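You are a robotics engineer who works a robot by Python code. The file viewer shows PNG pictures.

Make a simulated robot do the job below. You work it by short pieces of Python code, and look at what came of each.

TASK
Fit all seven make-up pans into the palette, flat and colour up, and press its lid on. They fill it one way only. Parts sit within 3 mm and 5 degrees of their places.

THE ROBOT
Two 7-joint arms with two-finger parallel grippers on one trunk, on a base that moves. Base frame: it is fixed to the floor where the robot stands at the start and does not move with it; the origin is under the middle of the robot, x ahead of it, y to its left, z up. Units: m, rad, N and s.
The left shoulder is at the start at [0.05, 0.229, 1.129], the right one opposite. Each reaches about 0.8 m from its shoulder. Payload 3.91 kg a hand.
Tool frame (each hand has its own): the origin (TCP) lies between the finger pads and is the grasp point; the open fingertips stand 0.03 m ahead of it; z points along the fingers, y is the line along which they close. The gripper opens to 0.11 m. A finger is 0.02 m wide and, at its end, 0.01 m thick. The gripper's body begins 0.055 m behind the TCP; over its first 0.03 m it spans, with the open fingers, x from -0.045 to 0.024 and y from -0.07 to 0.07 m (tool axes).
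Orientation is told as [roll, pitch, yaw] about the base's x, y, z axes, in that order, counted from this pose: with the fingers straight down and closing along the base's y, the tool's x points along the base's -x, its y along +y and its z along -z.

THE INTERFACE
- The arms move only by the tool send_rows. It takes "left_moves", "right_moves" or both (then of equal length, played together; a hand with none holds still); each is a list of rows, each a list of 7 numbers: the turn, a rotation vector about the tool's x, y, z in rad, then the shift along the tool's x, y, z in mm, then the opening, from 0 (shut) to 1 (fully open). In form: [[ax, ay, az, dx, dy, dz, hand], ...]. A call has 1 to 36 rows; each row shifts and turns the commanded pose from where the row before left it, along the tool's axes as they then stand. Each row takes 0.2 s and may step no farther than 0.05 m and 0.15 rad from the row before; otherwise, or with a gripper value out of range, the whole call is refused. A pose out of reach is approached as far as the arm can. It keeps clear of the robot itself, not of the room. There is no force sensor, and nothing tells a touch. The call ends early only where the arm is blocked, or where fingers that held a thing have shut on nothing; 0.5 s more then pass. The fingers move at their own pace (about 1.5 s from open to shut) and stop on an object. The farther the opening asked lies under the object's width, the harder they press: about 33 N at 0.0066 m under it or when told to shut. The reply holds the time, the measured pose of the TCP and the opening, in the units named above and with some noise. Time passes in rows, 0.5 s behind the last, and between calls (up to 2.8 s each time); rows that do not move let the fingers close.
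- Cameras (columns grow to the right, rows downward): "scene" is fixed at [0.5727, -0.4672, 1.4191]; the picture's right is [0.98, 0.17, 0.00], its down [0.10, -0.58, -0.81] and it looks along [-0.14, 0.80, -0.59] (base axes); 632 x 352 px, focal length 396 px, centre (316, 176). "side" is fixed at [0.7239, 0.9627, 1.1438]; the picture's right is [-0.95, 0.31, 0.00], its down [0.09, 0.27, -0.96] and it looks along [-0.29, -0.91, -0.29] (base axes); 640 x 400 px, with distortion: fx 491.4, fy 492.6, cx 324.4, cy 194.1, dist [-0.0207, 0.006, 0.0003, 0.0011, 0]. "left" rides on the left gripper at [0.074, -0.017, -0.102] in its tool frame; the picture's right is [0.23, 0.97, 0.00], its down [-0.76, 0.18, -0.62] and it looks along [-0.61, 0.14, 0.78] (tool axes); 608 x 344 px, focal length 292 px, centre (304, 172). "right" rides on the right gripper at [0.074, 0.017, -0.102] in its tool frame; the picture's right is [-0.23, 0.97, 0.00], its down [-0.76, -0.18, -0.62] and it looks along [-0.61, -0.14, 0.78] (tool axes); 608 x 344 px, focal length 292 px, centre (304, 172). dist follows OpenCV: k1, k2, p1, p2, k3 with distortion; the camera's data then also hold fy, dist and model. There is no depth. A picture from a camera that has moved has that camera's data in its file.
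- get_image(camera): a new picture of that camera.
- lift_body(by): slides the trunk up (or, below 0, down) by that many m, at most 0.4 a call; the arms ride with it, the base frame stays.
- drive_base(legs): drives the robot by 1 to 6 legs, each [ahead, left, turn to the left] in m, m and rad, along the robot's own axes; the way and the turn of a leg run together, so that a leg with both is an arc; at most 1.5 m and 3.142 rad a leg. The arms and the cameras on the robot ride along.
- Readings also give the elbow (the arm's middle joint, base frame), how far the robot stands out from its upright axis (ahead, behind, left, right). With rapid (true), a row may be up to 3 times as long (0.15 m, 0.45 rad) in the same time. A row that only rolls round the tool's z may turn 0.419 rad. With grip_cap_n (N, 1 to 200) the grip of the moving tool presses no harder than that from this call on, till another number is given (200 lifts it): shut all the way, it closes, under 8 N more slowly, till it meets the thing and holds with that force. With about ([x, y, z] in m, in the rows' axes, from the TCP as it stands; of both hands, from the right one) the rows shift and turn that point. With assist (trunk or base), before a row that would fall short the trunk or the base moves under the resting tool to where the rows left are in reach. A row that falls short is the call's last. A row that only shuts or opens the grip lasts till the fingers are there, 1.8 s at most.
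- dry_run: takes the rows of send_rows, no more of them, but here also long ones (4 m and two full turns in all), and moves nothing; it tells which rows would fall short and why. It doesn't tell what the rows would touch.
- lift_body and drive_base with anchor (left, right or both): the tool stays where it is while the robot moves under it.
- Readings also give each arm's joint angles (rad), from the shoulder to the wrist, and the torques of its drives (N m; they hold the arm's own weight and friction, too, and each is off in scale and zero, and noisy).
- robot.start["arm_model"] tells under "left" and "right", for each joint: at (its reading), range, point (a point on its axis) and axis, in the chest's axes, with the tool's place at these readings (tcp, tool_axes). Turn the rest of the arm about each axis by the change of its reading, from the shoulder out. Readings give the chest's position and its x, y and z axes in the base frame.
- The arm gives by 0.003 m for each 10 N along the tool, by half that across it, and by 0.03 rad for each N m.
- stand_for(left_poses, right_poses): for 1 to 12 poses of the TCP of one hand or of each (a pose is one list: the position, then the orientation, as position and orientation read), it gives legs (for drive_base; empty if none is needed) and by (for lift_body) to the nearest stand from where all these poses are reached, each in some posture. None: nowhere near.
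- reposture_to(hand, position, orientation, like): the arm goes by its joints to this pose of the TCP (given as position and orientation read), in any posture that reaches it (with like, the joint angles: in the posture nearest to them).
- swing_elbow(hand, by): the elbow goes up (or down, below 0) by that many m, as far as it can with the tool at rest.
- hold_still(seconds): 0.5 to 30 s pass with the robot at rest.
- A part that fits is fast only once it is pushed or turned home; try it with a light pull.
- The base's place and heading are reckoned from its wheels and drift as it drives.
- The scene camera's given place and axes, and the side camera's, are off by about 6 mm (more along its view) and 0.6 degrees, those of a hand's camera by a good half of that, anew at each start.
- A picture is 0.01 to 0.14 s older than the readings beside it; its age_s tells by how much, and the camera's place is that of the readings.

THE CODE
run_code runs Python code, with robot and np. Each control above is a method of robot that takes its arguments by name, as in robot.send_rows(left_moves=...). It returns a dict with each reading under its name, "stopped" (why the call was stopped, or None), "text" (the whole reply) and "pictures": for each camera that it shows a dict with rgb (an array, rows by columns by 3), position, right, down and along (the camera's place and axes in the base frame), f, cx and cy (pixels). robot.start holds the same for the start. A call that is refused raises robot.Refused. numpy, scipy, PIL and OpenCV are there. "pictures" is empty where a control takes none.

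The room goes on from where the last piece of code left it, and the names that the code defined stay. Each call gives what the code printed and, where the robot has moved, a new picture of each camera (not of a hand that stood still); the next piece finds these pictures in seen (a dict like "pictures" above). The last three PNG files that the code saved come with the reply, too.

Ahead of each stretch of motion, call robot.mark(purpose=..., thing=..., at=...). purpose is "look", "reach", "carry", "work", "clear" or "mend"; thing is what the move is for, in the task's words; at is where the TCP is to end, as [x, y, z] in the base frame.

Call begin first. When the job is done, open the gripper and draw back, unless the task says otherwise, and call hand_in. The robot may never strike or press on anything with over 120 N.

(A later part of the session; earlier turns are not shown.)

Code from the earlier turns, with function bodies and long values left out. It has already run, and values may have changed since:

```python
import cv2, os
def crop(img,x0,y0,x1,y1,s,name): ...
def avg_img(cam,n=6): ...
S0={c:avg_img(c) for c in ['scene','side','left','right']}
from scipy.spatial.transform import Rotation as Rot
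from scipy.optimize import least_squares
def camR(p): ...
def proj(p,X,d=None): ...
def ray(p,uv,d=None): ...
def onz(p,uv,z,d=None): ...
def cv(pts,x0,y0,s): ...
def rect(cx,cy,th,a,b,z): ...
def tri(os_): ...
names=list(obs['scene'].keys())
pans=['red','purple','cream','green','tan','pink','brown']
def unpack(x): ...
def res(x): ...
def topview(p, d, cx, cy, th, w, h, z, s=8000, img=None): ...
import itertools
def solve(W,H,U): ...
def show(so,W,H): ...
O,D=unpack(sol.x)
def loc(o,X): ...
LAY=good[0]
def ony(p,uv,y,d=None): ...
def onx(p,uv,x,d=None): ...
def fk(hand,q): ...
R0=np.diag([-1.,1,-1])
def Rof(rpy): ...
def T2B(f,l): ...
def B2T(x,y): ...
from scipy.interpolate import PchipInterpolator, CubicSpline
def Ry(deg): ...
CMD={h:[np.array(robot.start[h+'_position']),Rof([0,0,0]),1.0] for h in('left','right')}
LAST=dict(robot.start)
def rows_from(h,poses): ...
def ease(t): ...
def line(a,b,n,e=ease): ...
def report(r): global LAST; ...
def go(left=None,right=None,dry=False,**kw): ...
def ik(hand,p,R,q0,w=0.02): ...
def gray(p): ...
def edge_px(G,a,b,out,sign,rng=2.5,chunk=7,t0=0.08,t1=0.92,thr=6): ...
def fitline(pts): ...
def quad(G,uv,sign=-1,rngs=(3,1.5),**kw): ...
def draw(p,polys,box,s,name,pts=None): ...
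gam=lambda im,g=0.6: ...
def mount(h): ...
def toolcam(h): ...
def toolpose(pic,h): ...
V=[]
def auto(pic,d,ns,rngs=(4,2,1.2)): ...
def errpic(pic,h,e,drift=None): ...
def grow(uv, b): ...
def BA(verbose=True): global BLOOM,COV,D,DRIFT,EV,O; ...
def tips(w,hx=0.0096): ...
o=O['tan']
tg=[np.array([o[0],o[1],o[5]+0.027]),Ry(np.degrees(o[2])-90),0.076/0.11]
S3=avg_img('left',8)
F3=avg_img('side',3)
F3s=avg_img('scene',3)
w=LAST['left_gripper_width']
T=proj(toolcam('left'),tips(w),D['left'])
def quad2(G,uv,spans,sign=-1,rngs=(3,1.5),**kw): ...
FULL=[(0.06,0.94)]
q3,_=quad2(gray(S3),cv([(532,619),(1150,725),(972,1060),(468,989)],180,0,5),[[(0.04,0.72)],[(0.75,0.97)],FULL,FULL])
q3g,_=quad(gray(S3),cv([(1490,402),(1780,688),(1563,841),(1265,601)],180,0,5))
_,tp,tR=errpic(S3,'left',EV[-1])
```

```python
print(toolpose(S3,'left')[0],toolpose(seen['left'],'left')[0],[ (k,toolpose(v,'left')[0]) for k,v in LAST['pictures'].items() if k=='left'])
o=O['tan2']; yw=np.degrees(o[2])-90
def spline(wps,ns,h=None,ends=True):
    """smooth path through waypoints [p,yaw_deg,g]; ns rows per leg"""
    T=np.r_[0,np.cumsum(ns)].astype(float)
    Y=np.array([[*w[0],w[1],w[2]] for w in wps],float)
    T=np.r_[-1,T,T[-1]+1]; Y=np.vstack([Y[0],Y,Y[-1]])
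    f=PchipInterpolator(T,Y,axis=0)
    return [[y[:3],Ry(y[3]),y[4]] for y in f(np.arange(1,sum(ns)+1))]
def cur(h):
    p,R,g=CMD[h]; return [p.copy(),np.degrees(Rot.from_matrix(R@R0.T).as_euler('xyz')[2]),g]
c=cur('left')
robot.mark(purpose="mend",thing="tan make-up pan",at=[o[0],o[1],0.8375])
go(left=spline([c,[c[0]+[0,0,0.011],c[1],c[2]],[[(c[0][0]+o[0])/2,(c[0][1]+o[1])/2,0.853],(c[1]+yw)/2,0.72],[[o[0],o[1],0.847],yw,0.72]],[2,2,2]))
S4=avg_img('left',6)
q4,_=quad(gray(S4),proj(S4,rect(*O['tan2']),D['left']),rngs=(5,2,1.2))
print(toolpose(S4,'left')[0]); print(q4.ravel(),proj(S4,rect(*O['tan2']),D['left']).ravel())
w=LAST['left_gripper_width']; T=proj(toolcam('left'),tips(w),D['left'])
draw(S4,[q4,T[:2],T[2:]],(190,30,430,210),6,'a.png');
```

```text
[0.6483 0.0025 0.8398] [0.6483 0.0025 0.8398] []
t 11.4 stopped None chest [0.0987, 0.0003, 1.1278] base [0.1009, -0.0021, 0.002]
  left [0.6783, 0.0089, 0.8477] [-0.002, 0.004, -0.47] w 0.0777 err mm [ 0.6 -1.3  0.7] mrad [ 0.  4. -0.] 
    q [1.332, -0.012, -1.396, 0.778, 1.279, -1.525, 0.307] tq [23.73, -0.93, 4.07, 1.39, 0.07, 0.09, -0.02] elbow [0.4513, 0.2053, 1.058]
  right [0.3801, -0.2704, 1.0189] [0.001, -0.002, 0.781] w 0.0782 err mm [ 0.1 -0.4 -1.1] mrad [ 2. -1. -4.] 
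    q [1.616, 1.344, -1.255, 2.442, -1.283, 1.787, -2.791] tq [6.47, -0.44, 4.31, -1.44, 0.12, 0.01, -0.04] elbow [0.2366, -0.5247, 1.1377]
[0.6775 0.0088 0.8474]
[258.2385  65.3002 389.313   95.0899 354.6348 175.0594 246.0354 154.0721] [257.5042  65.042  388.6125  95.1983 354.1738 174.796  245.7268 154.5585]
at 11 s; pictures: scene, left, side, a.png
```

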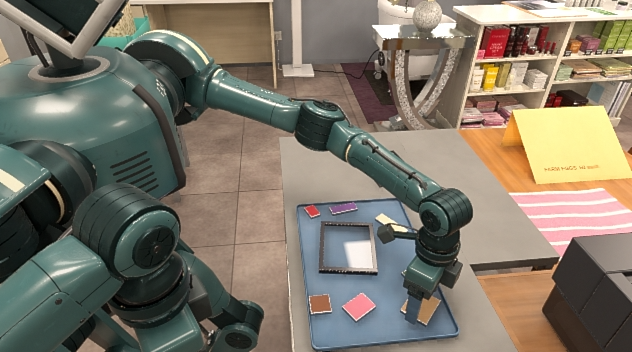

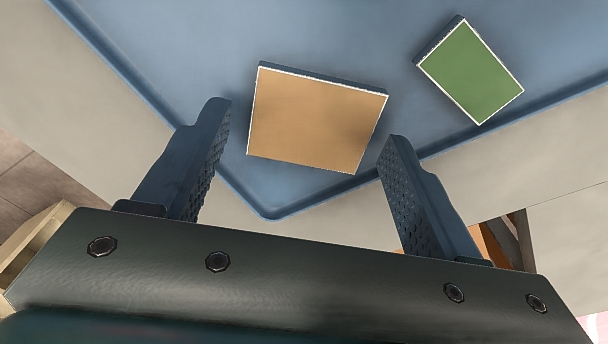

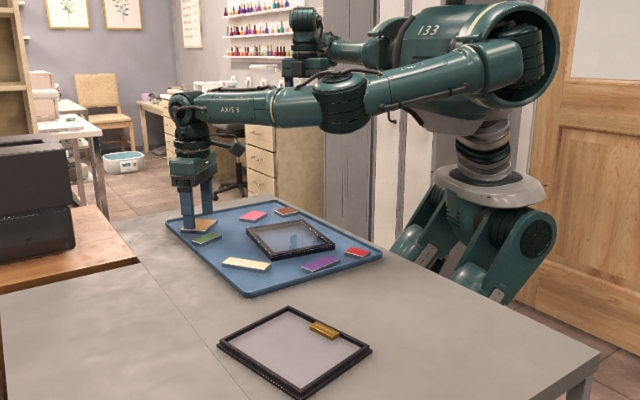

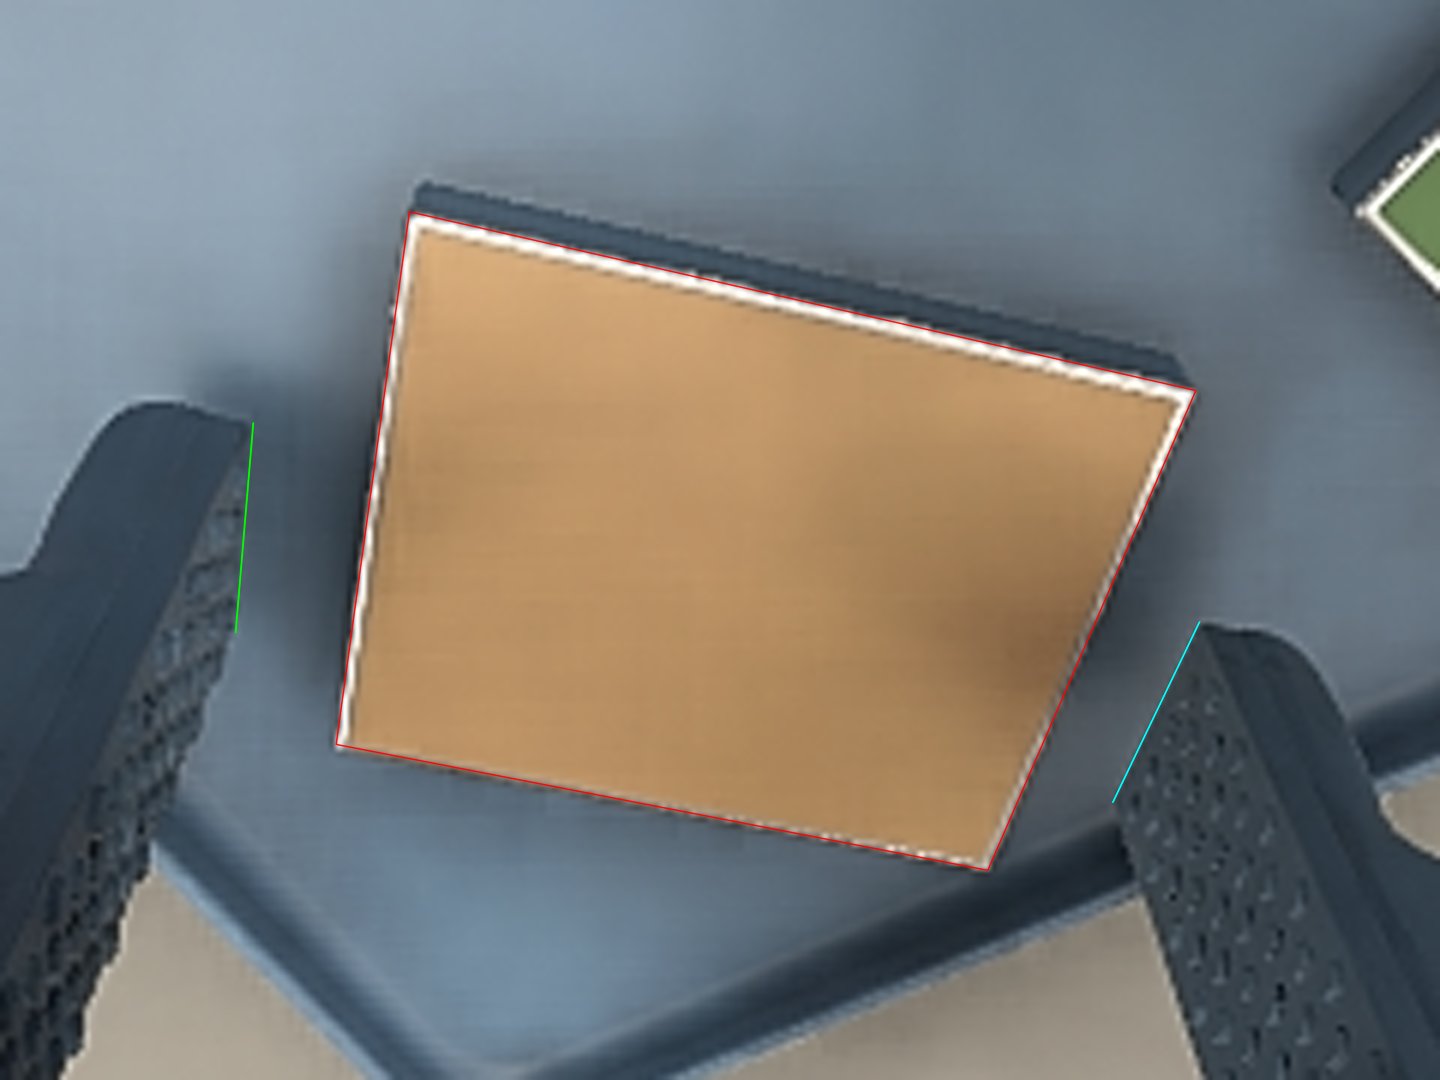

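```python
q4g,_=quad(gray(S4),proj(S4,rect(*O['green']),D['left']),rngs=(5,2,1.2))
V.append(['left',S4,dict(tan2=q4,green=q4g),0.25])
c=cur('left')
robot.mark(purpose="reach",thing="tan make-up pan",at=[o[0],o[1],0.837])
P_=spline([c,[[o[0],o[1]+0.001,0.837],yw,0.72]],[3]); P_.append([P_[-1][0],P_[-1][1],0.0])
go(left=P_,grip_cap_n=12)
S5=avg_img('left',6); F5=avg_img('side',3)
print(toolpose(S5,'left')[0])
w=LAST['left_gripper_width']; T=proj(toolcam('left'),tips(w),D['left'])
draw(S5,[proj(S5,rect(*O['tan2']),D['left']),T[:2],T[2:]],(210,50,420,200),8,'a.png');
crop(F5['rgb'],165,195,235,250,14,'b.png')
```

```text
t 13.9 stopped None chest [0.0987, 0.0004, 1.1278] base [0.1009, -0.0021, 0.002]
  left [0.6781, 0.0115, 0.8379] [0.0, 0.004, -0.47] w 0.0636 err mm [0.4 0.3 0.9] mrad [ 2.  4. -0.] 
    q [1.314, -0.016, -1.401, 0.766, 1.269, -1.508, 0.3] tq [24.17, -1.54, 3.98, 1.35, 0.14, -0.03, -0.1] elbow [0.4493, 0.2056, 1.0526]
  right [0.3801, -0.2704, 1.0189] [0.001, -0.002, 0.781] w 0.0782 err mm [ 0.1 -0.4 -1.1] mrad [ 2. -1. -4.] 
    q [1.616, 1.344, -1.255, 2.442, -1.283, 1.787, -2.791] tq [6.86, -0.69, 4.66, -1.52, 0.02, 0.07, 0.07] elbow [0.2366, -0.5247, 1.1377]
[0.6781 0.0093 0.8363]
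at 14 s; pictures: scene, left, side, a.png, b.png
```

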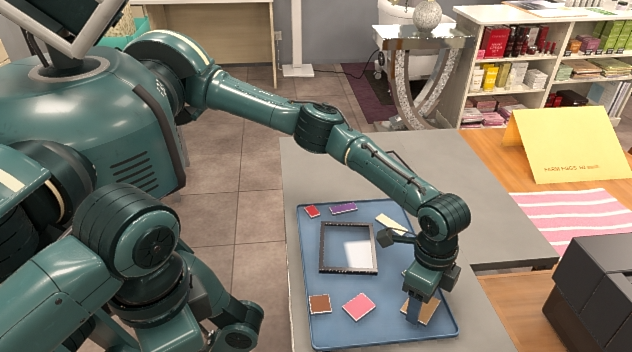

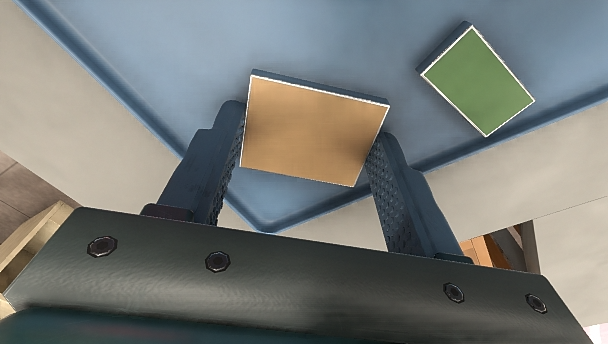

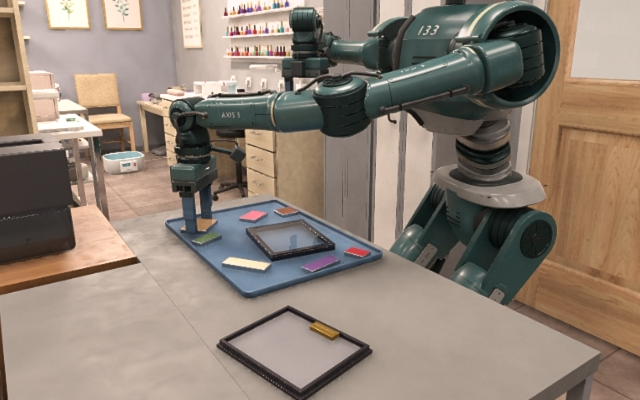

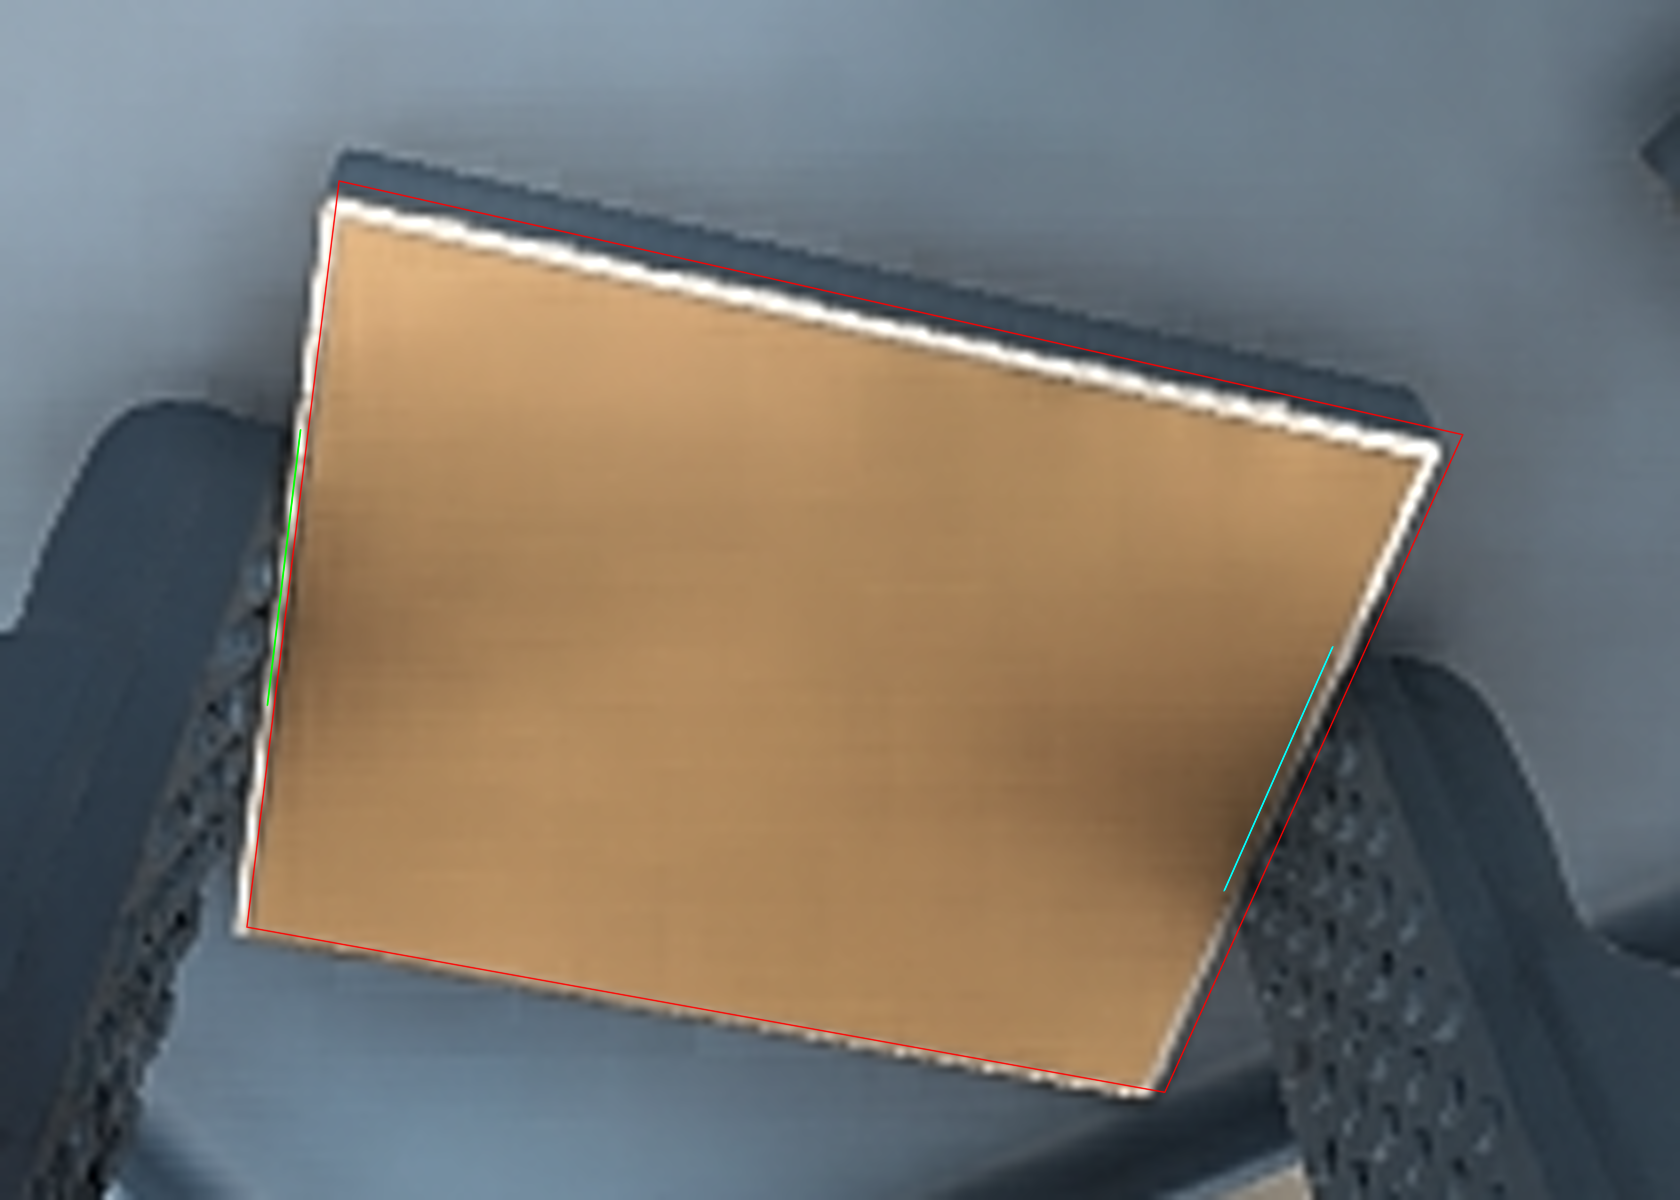

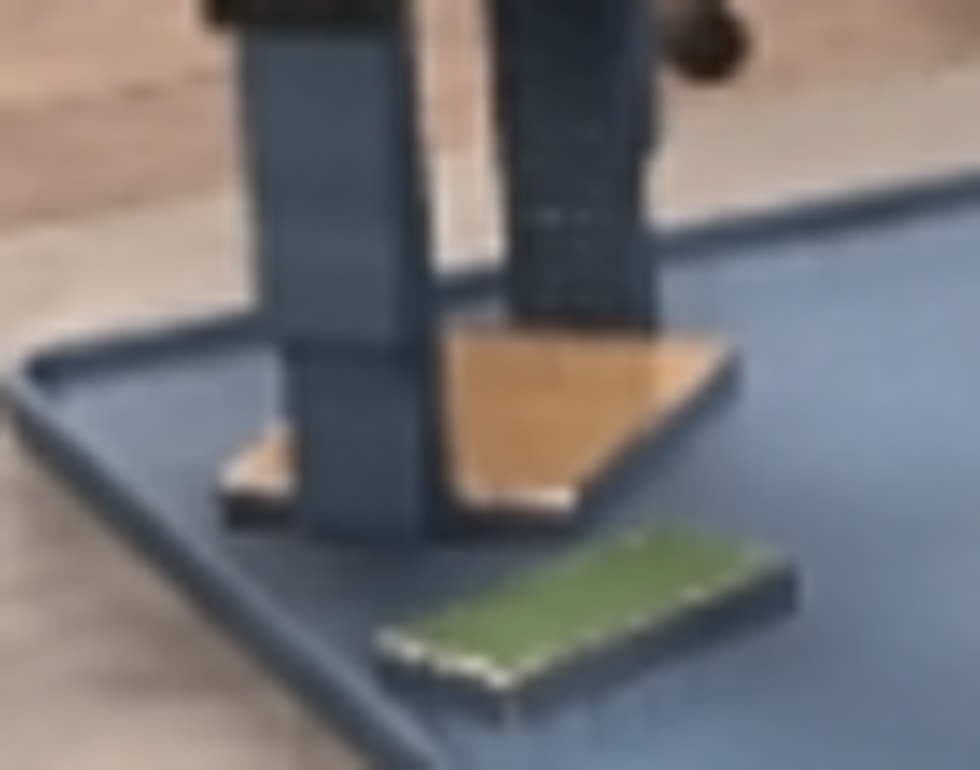

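```python
UNIT=0.013; CL=0.0015
def size(n): x,y,a,b=LAY[n]; return a*UNIT-CL,b*UNIT-CL
def place(n): x,y,a,b=LAY[n]; return np.array([(x+a/2-4)*UNIT,(5-y-b/2)*UNIT])
def P2B(o,uv): c,s=np.cos(o[2]),np.sin(o[2]); return np.array([o[0]+c*uv[0]-s*uv[1],o[1]+s*uv[0]+c*uv[1]])
def held_rect(x,a,b,dz=0):
    # x: px,py,pz(top),rx,ry,rz in the tool frame; a along tool x, b along tool y
    Pn=np.array([[a/2,-b/2,dz],[a/2,b/2,dz],[-a/2,b/2,dz],[-a/2,-b/2,dz]])
    return Pn@Rot.from_rotvec(x[3:]).as_matrix().T+x[:3]
def fit_held(pic,a,b,x0=None,rngs=(6,2.5,1.2),tilt=0.01):
    x0=np.array([0,0,0.0275,0,0,0]) if x0 is None else np.array(x0)
    tc=toolcam('left'); q,E=quad(gray(pic),proj(tc,held_rect(x0,a,b),D['left']),rngs=rngs)
    s=least_squares(lambda x:np.r_[((grow(proj(tc,held_rect(x,a,b),D['left']),0.3)-q)/0.25).ravel(),x[3]/0.005,x[4]/tilt],x0,x_scale='jac')
    print('held mm',(s.x[:3]*1000).round(2),'deg',np.degrees(s.x[3:]).round(2),'res px',(s.fun[:8]*0.25).round(2))
    return s.x,q
H,q5=fit_held(S5,*size('tan'))
q5g,_=quad(gray(S5),proj(S5,rect(*O['green']),D['left']),rngs=(6,2,1.2))
V.append(['left',S5,dict(green=q5g),0.25])
pal=O['lidtop'].copy(); pyaw=np.degrees(pal[2])
tg=P2B(pal,place('tan')-[0.003,0.003]); c=cur('left')
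def carry(c,tg,z,yaw,n=11,zh=0.885,g=None):
    g=c[2] if g is None else g
    out=[]; N=n+5
    for i in range(1,N+1):
        s=ease(np.clip((i-1.5)/(N-2.5),0,1))
        up=ease(np.clip(i/4.5,0,1)); dn=ease(np.clip((i-(N-5))/5,0,1))
        zz=c[0][2]+(zh-c[0][2])*up+(z-zh)*dn
        xy=c[0][:2]+(np.array(tg)-c[0][:2])*s
        out.append([np.array([*xy,zz]),Ry(c[1]+(yaw-c[1])*s),c[2]+(g-c[2])*ease(np.clip((i-2)/5,0,1))])
    return out
P_=carry(c,tg,0.852,pyaw,n=13)
r=go(left=P_,dry=True)
if 'every row' in r['text']:
    robot.mark(purpose="carry",thing="tan make-up pan",at=[*P2B(pal,place('tan')).tolist(),0.84])
    go(left=P_)
    S6=avg_img('left',8); F6=avg_img('side',3)
    print(toolpose(S6,'left')[0])
    H,q6=fit_held(S6,*size('tan'),H,rngs=(2.5,1.2))
    draw(S6,[q6,proj(S6,rect(*pal),D['left'])],(80,0,480,230),5,'a.png')
    crop(F6['rgb'],210,290,380,400,9,'b.png')
```

```text
held mm [-0.68  0.06 27.48] deg [-0.1   0.03  0.13] res px [-0.03 -0.32 -0.13  0.33  0.14 -0.3   0.06  0.31]
every row is in reach
t 17.9 stopped None chest [0.0987, 0.0004, 1.1281] base [0.1009, -0.0021, 0.002]
  left [0.6088, 0.5003, 0.8524] [0.006, -0.001, 0.507] w 0.0636 err mm [1.1 1.5 0.4] mrad [ 6.  2. -1.] 
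    q [1.203, 1.058, -1.265, 1.114, 1.415, -1.48, 0.543] tq [17.21, 2.17, 5.13, 0.77, 0.08, 0.07, -0.05] elbow [0.3086, 0.492, 1.0758]
  right [0.3801, -0.2704, 1.0189] [0.001, -0.002, 0.781] w 0.0782 err mm [ 0.1 -0.4 -1.1] mrad [ 2. -1. -4.] 
    q [1.616, 1.344, -1.255, 2.443, -1.283, 1.787, -2.791] tq [7.14, -0.87, 4.34, -1.34, 0.08, 0.05, -0.01] elbow [0.2366, -0.5247, 1.1377]
[0.6082 0.4988 0.8513]
held mm [-1.17  0.18 27.94] deg [ 0.11 -0.46  0.04] res px [-0.11  0.06  0.13 -0.06 -0.18  0.09  0.16 -0.1 ]
at 18 s; pictures: scene, left, side, a.png, b.png
```

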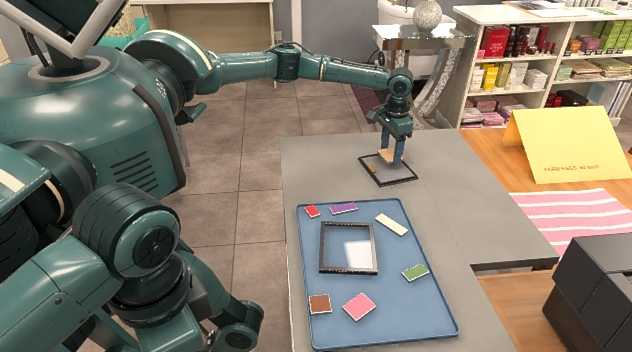

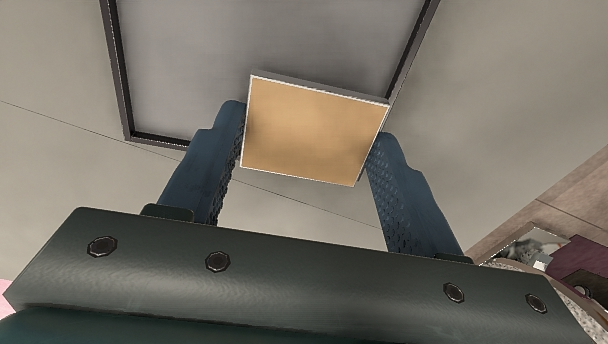

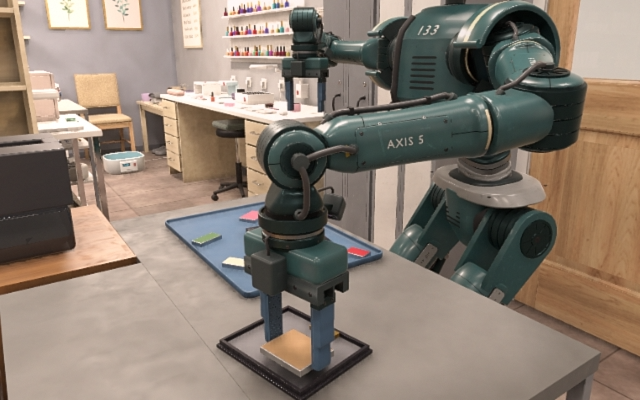

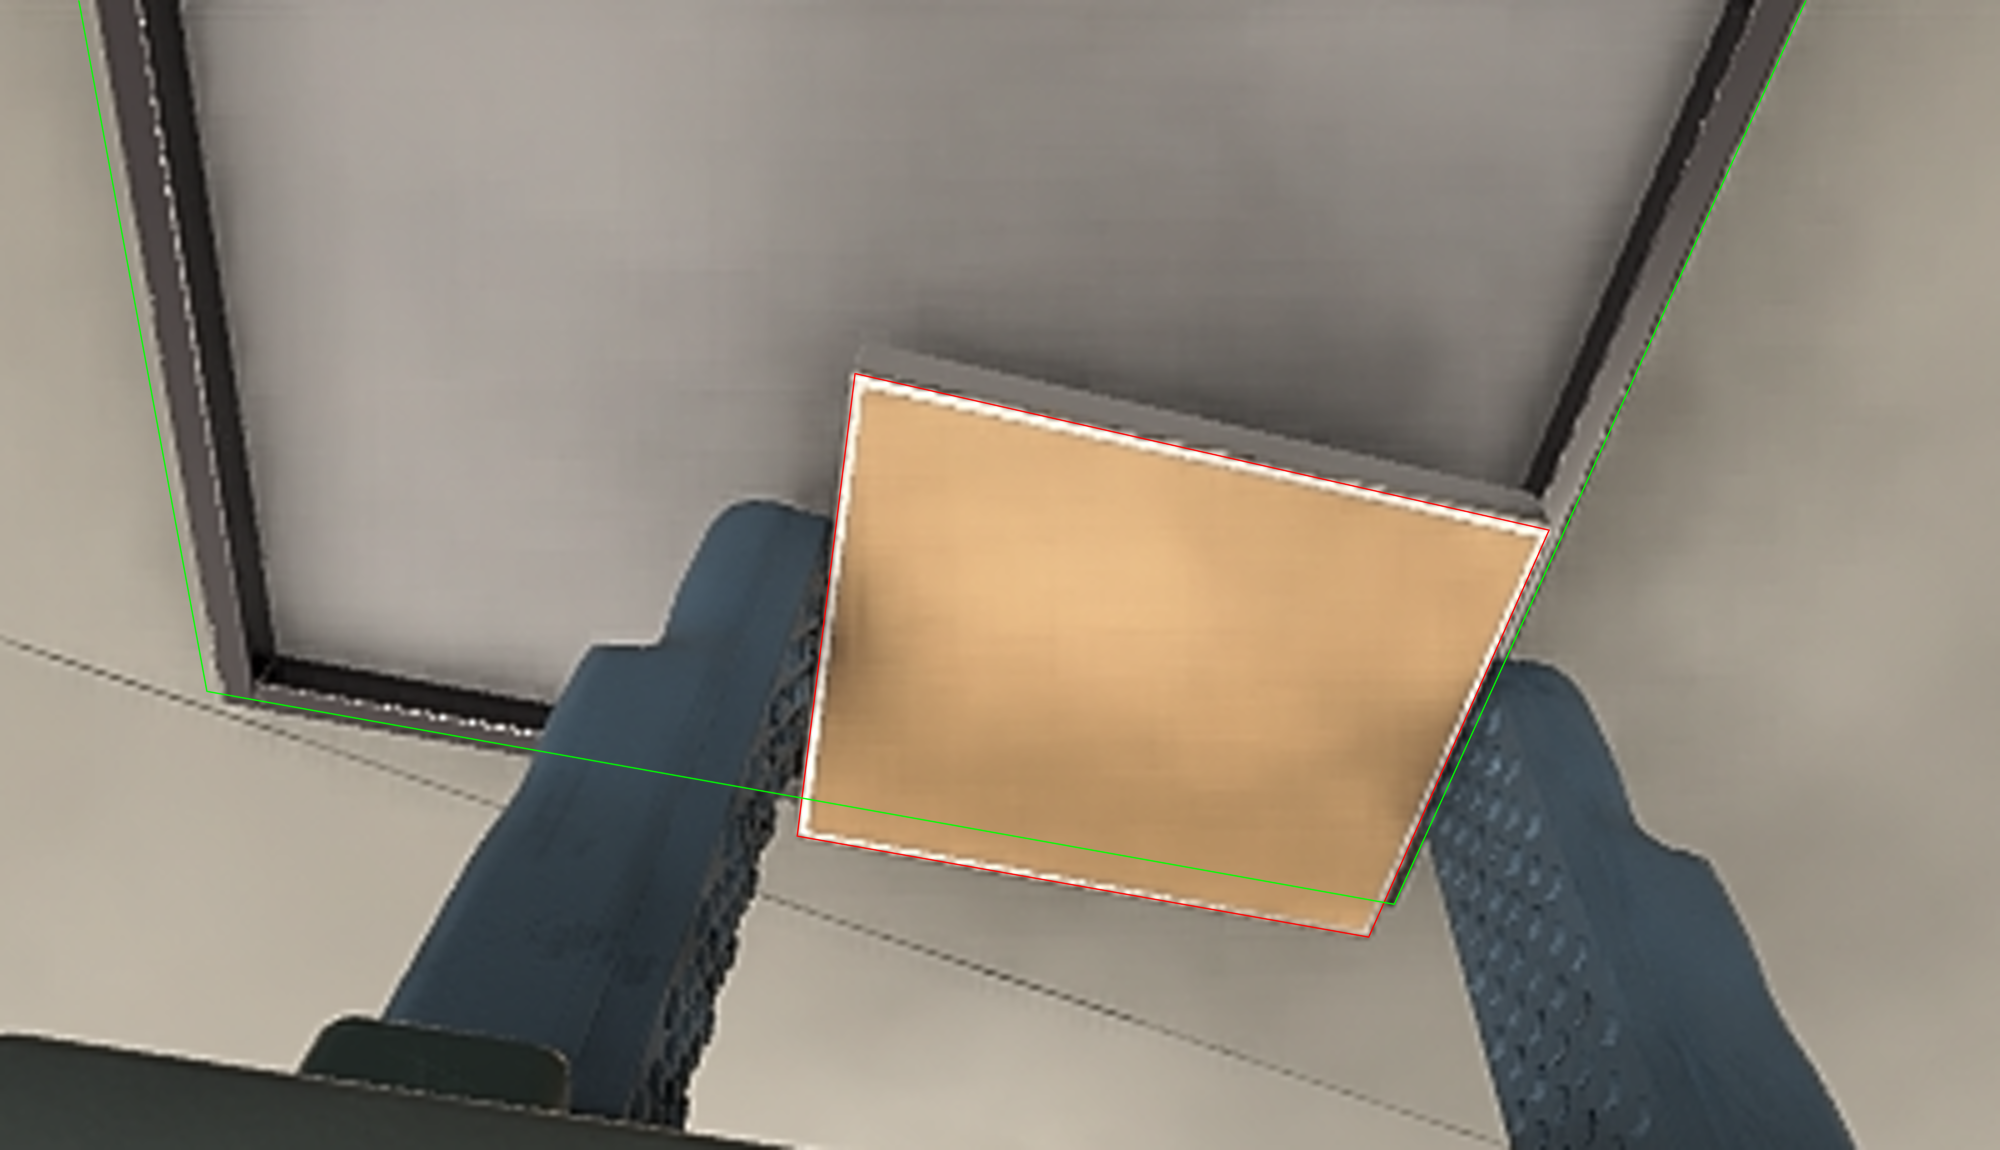

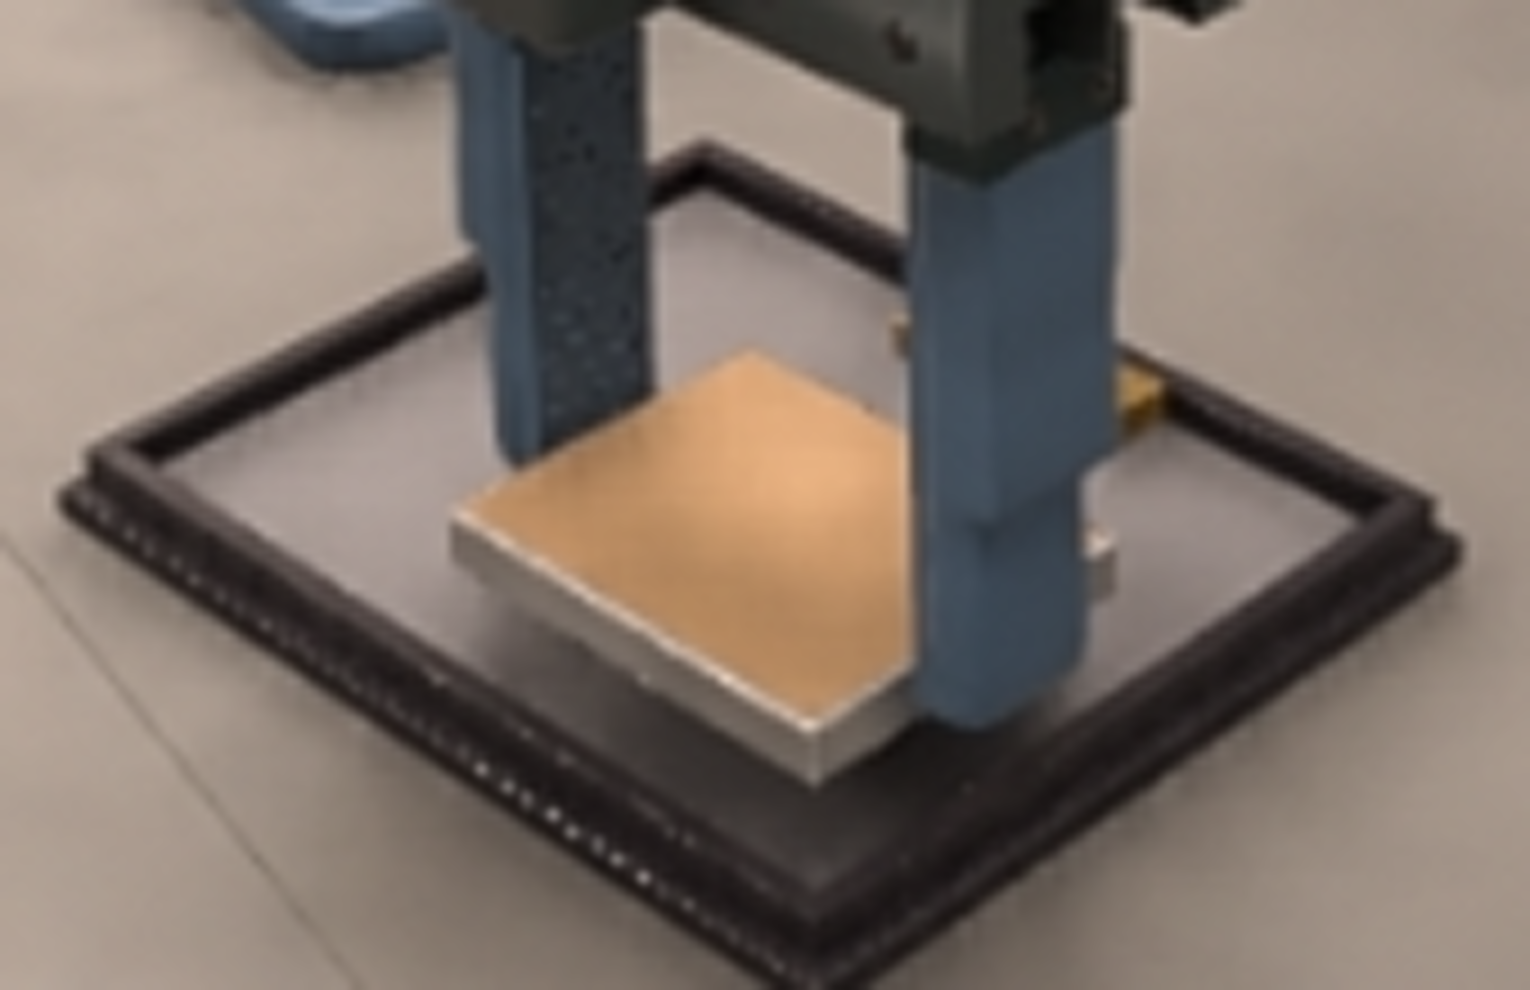

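```python
SIDES={'+u':((1,-1),(1,1)),'-u':((-1,1),(-1,-1)),'+v':((1,1),(-1,1)),'-v':((-1,-1),(1,-1))}
def pal_edge(pl,c,a,b,dz,side):
    """edge of a rectangle (centre c, size a x b, in palette axes); returns A,B,outside point"""
    (s0,t0),(s1,t1)=SIDES[side]; n=np.array([(s0+s1)/2,(t0+t1)/2])
    th=c[2] if len(c)>2 else 0; R=np.array([[np.cos(th),-np.sin(th)],[np.sin(th),np.cos(th)]])
    Ps=[np.array([s0*a/2,t0*b/2]),np.array([s1*a/2,t1*b/2])]; Ps.append(Ps[0]+n*0.005)
    return np.array([[*P2B(pl,np.array(c[:2])+R@q),pl[3]+dz] for q in Ps])
def box_pts(x,y,z): return np.array(list(itertools.product(x,y,z)))
def occ_mask(pic,d,tp,tR,w,held=None,extra=(),dil=3):
    M=np.zeros(pic['rgb'].shape[:2],np.uint8); hs=[]
    for s in(-1,1):
        hs.append(box_pts([-.01,.01],[s*w/2,s*(w/2+.011)],[.0305,.005]))
        hs.append(box_pts([-.0105,.0105],[s*w/2,s*(w/2+.019)],[.007,-.05]))
    if pic['f']>300: hs.append(box_pts([-.047,.027],[-.072,.072],[-.04,-.2]))
    else: cv2.fillConvexPoly(M,np.array([[0,195],[608,275],[608,344],[0,344]]),1)
    if held is not None: hs.append(np.vstack([held_rect(held[0],held[1],held[2],dz) for dz in(-0.0005,0.007)]))
    for X in [h@tR.T+tp for h in hs]+list(extra):
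        cv2.fillConvexPoly(M,cv2.convexHull(np.round(proj(pic,X,d)-.5).astype(np.int32)),1)
    return cv2.dilate(M,np.ones((2*dil+1,2*dil+1),np.uint8))
def meas(pic,cam,d,E3,sign,M,rng,chunk=8,thr=5,t0=0.05,t1=0.95):
    uv=proj(cam,E3,d); pts=edge_px(gray(pic),uv[0],uv[1],uv[2],sign,rng,chunk=chunk,thr=thr,t0=t0,t1=t1)
    if M is not None and len(pts):
        ij=np.clip(pts.astype(int),0,[M.shape[1]-1,M.shape[0]-1]); pts=pts[M[ij[:,1],ij[:,0]]==0]
    if len(pts)>=4: pts=fitline(pts)[1]
    return pts
def edist(cam,d,E3,pts):
    a,b,o=proj(cam,E3,d); t=(b-a)/np.linalg.norm(b-a); n=np.array([-t[1],t[0]])
    if (o-a)@n<0: n=-n
    return (pts-a)@n
def handcam(tp,tR,h='left'):
    p,R=mount(h); Rc=tR@R
    return dict(position=tp+tR@p,right=Rc[:,0],down=Rc[:,1],along=Rc[:,2],f=292.1,cx=304.,cy=172.)
# first: palette geometry from the empty side picture and this hand picture
PL=np.array([pal[0],pal[1],pal[2],pal[5]]); G=np.array([0.105,0.131,0.005,0.003]) # W,L,depth,rim
tp0=(toolpose(S6,'left')[0]+np.array(LAST['left_position'])+CMD['left'][0])/3
tR0=Rot.from_matrix([toolpose(S6,'left')[1],Rof(LAST['left_orientation'])]).mean().as_matrix()
def E_of(kind,side,pl,g):
    if kind=='floor': return pal_edge(pl,(0,0),g[0],g[1],-g[2],side)
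    if kind=='in': return pal_edge(pl,(0,0),g[0],g[1],0,side)
    if kind=='out': return pal_edge(pl,(0,0),g[0]+2*g[3],g[1]+2*g[3],0,side)
def E_held(i,H,a,b,tp,tR,dz=0):
    X=held_rect(H,a,b,dz)@tR.T+tp; return np.array([X[i],X[(i+1)%4],X[i]+(X[i]-X[i-1])*0.1])
a_,b_=size('tan')
def un(x): return x[:4],x[4:8],tp0+x[8:11],Rot.from_rotvec(x[11:14]).as_matrix()@tR0,x[14:20],D['side']+x[20:26]
FE=[('h','floor',s,-1) for s in('+u','+v','-v')]+[('h','in',s,1) for s in('+v','-v')]+[('h','out',s,1) for s in('+u','+v','-v')]
FE+=[('s0','floor',s,-1) for s in('-u','-v')]+[('s0','in',s,-1) for s in('+u','+v')]+[('s0','out',s,1) for s in('-u','-v')]
x=np.r_[PL,G,np.zeros(6),H,np.zeros(6)]
sidec=cv([(1117,538),(814,727),(450,517),(752,348)],210,290,9); sidec=[sidec[3],sidec[0],sidec[1],sidec[2]]
for rng in(4,2,1.2):
    pl,g,tp,tR,Hh,ds=un(x); M=occ_mask(dict(handcam(tp,tR),rgb=S6['rgb']),D['left'],tp,tR,0.0636,(Hh,a_,b_))
    PT=[meas(S6,handcam(tp,tR),D['left'],E_of(k,s,pl,g),sg,M,rng) if v=='h' else meas(S0['side'],S0['side'],ds,E_of(k,s,pl,g),sg,None,min(rng,2),t0=0.05 if s!='-u' else 0.68) for v,k,s,sg in FE]
    def f(x,show=False):
        pl,g,tp,tR,Hh,ds=un(x); r=[]
        for (v,k,s,sg),pts in zip(FE,PT):
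            if len(pts)==0: continue
            e=edist(handcam(tp,tR),D['left'],E_of(k,s,pl,g),pts) if v=='h' else edist(S0['side'],ds,E_of(k,s,pl,g),pts)
            if show: print(v,k,s,len(e),e.mean().round(2),e.std().round(2))
            r+=list(e/0.25/np.sqrt(max(1,len(e)/3)))
        r+=list(((grow(proj(toolcam('left'),held_rect(Hh,a_,b_),D['left']),0.3)-q6)/0.25).ravel())
        e=proj(F6,held_rect(Hh,a_,b_)@tR.T+tp,ds)-sidec; r+=list(e.ravel()/0.4)
        if show: print(e.ravel())
        return np.r_[r,x[8:11]/0.0006,x[11:14]/0.002,Hh[3]/0.005,Hh[4]/0.01,x[20:23]/0.002,x[23:26]/0.002]
    x=least_squares(f,x,loss='soft_l1',x_scale='jac').x
f(x,True); pl,g,tp,tR,Hh,ds=un(x)
print('pal',pl,np.degrees(pl[2]),'geom',g*1000,'tool',tp,x[8:14]*1000,'held',Hh*1000,'dside',x[20:]*1000)
Xh=held_rect(Hh,a_,b_)@tR.T+tp; print(loc(pl,Xh),(Xh[:,2]-pl[3])*1000)
draw(S6,[proj(handcam(tp,tR),E_of(k,s,pl,g)[:2],D['left']) for v,k,s,sg in FE if v=='h'],(80,0,480,230),5,'a.png');
draw(F6,[proj(F6,E_of(k,s,pl,g)[:2],ds) for v,k,s,sg in FE if v!='h']+[proj(F6,held_rect(Hh,a_,b_,dz)@tR.T+tp,ds) for dz in(0,0.007)],(210,290,380,400),9,'b.png');
```

```text
h floor +u 3 0.02 0.04
h floor +v 12 -0.15 0.05
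h floor -v 14 -0.03 0.08
h in +v 13 0.04 0.26
h in -v 15 0.1 0.11
h out +u 4 -0.03 0.06
h out +v 14 0.17 0.18
h out -v 15 -0.05 0.08
s0 floor -u 2 0.11 0.0
s0 floor -v 8 0.14 0.06
s0 in +u 10 0.02 0.03
s0 in +v 8 -0.03 0.07
s0 out -u 3 -0.07 0.04
s0 out -v 8 -0.18 0.05
[-0.0292  0.0693 -0.4877  0.223  -0.0537  0.2892  0.273  -0.661 ]
pal [0.6036 0.4639 0.5116 0.8079] 29.311484320538455 geom [104.6654 131.0228   5.8253   3.7368] tool [0.6081 0.4992 0.852 ] [-0.0717 -0.0805  0.1173 -0.5054  1.9042  0.1868] held [-1.1157  0.1547 27.8479 -0.1776 -6.172  -0.4415] dside [-0.0896 -0.2699  0.6764 -0.4947  2.401  -0.716 ]
[[-3.0364 -2.7588]
 [-2.7947 60.7396]
 [47.7044 60.5461]
 [47.4627 -2.9523]] [15.941  16.3216 16.5529 16.1723]
at 18 s; pictures: a.png, b.png
```

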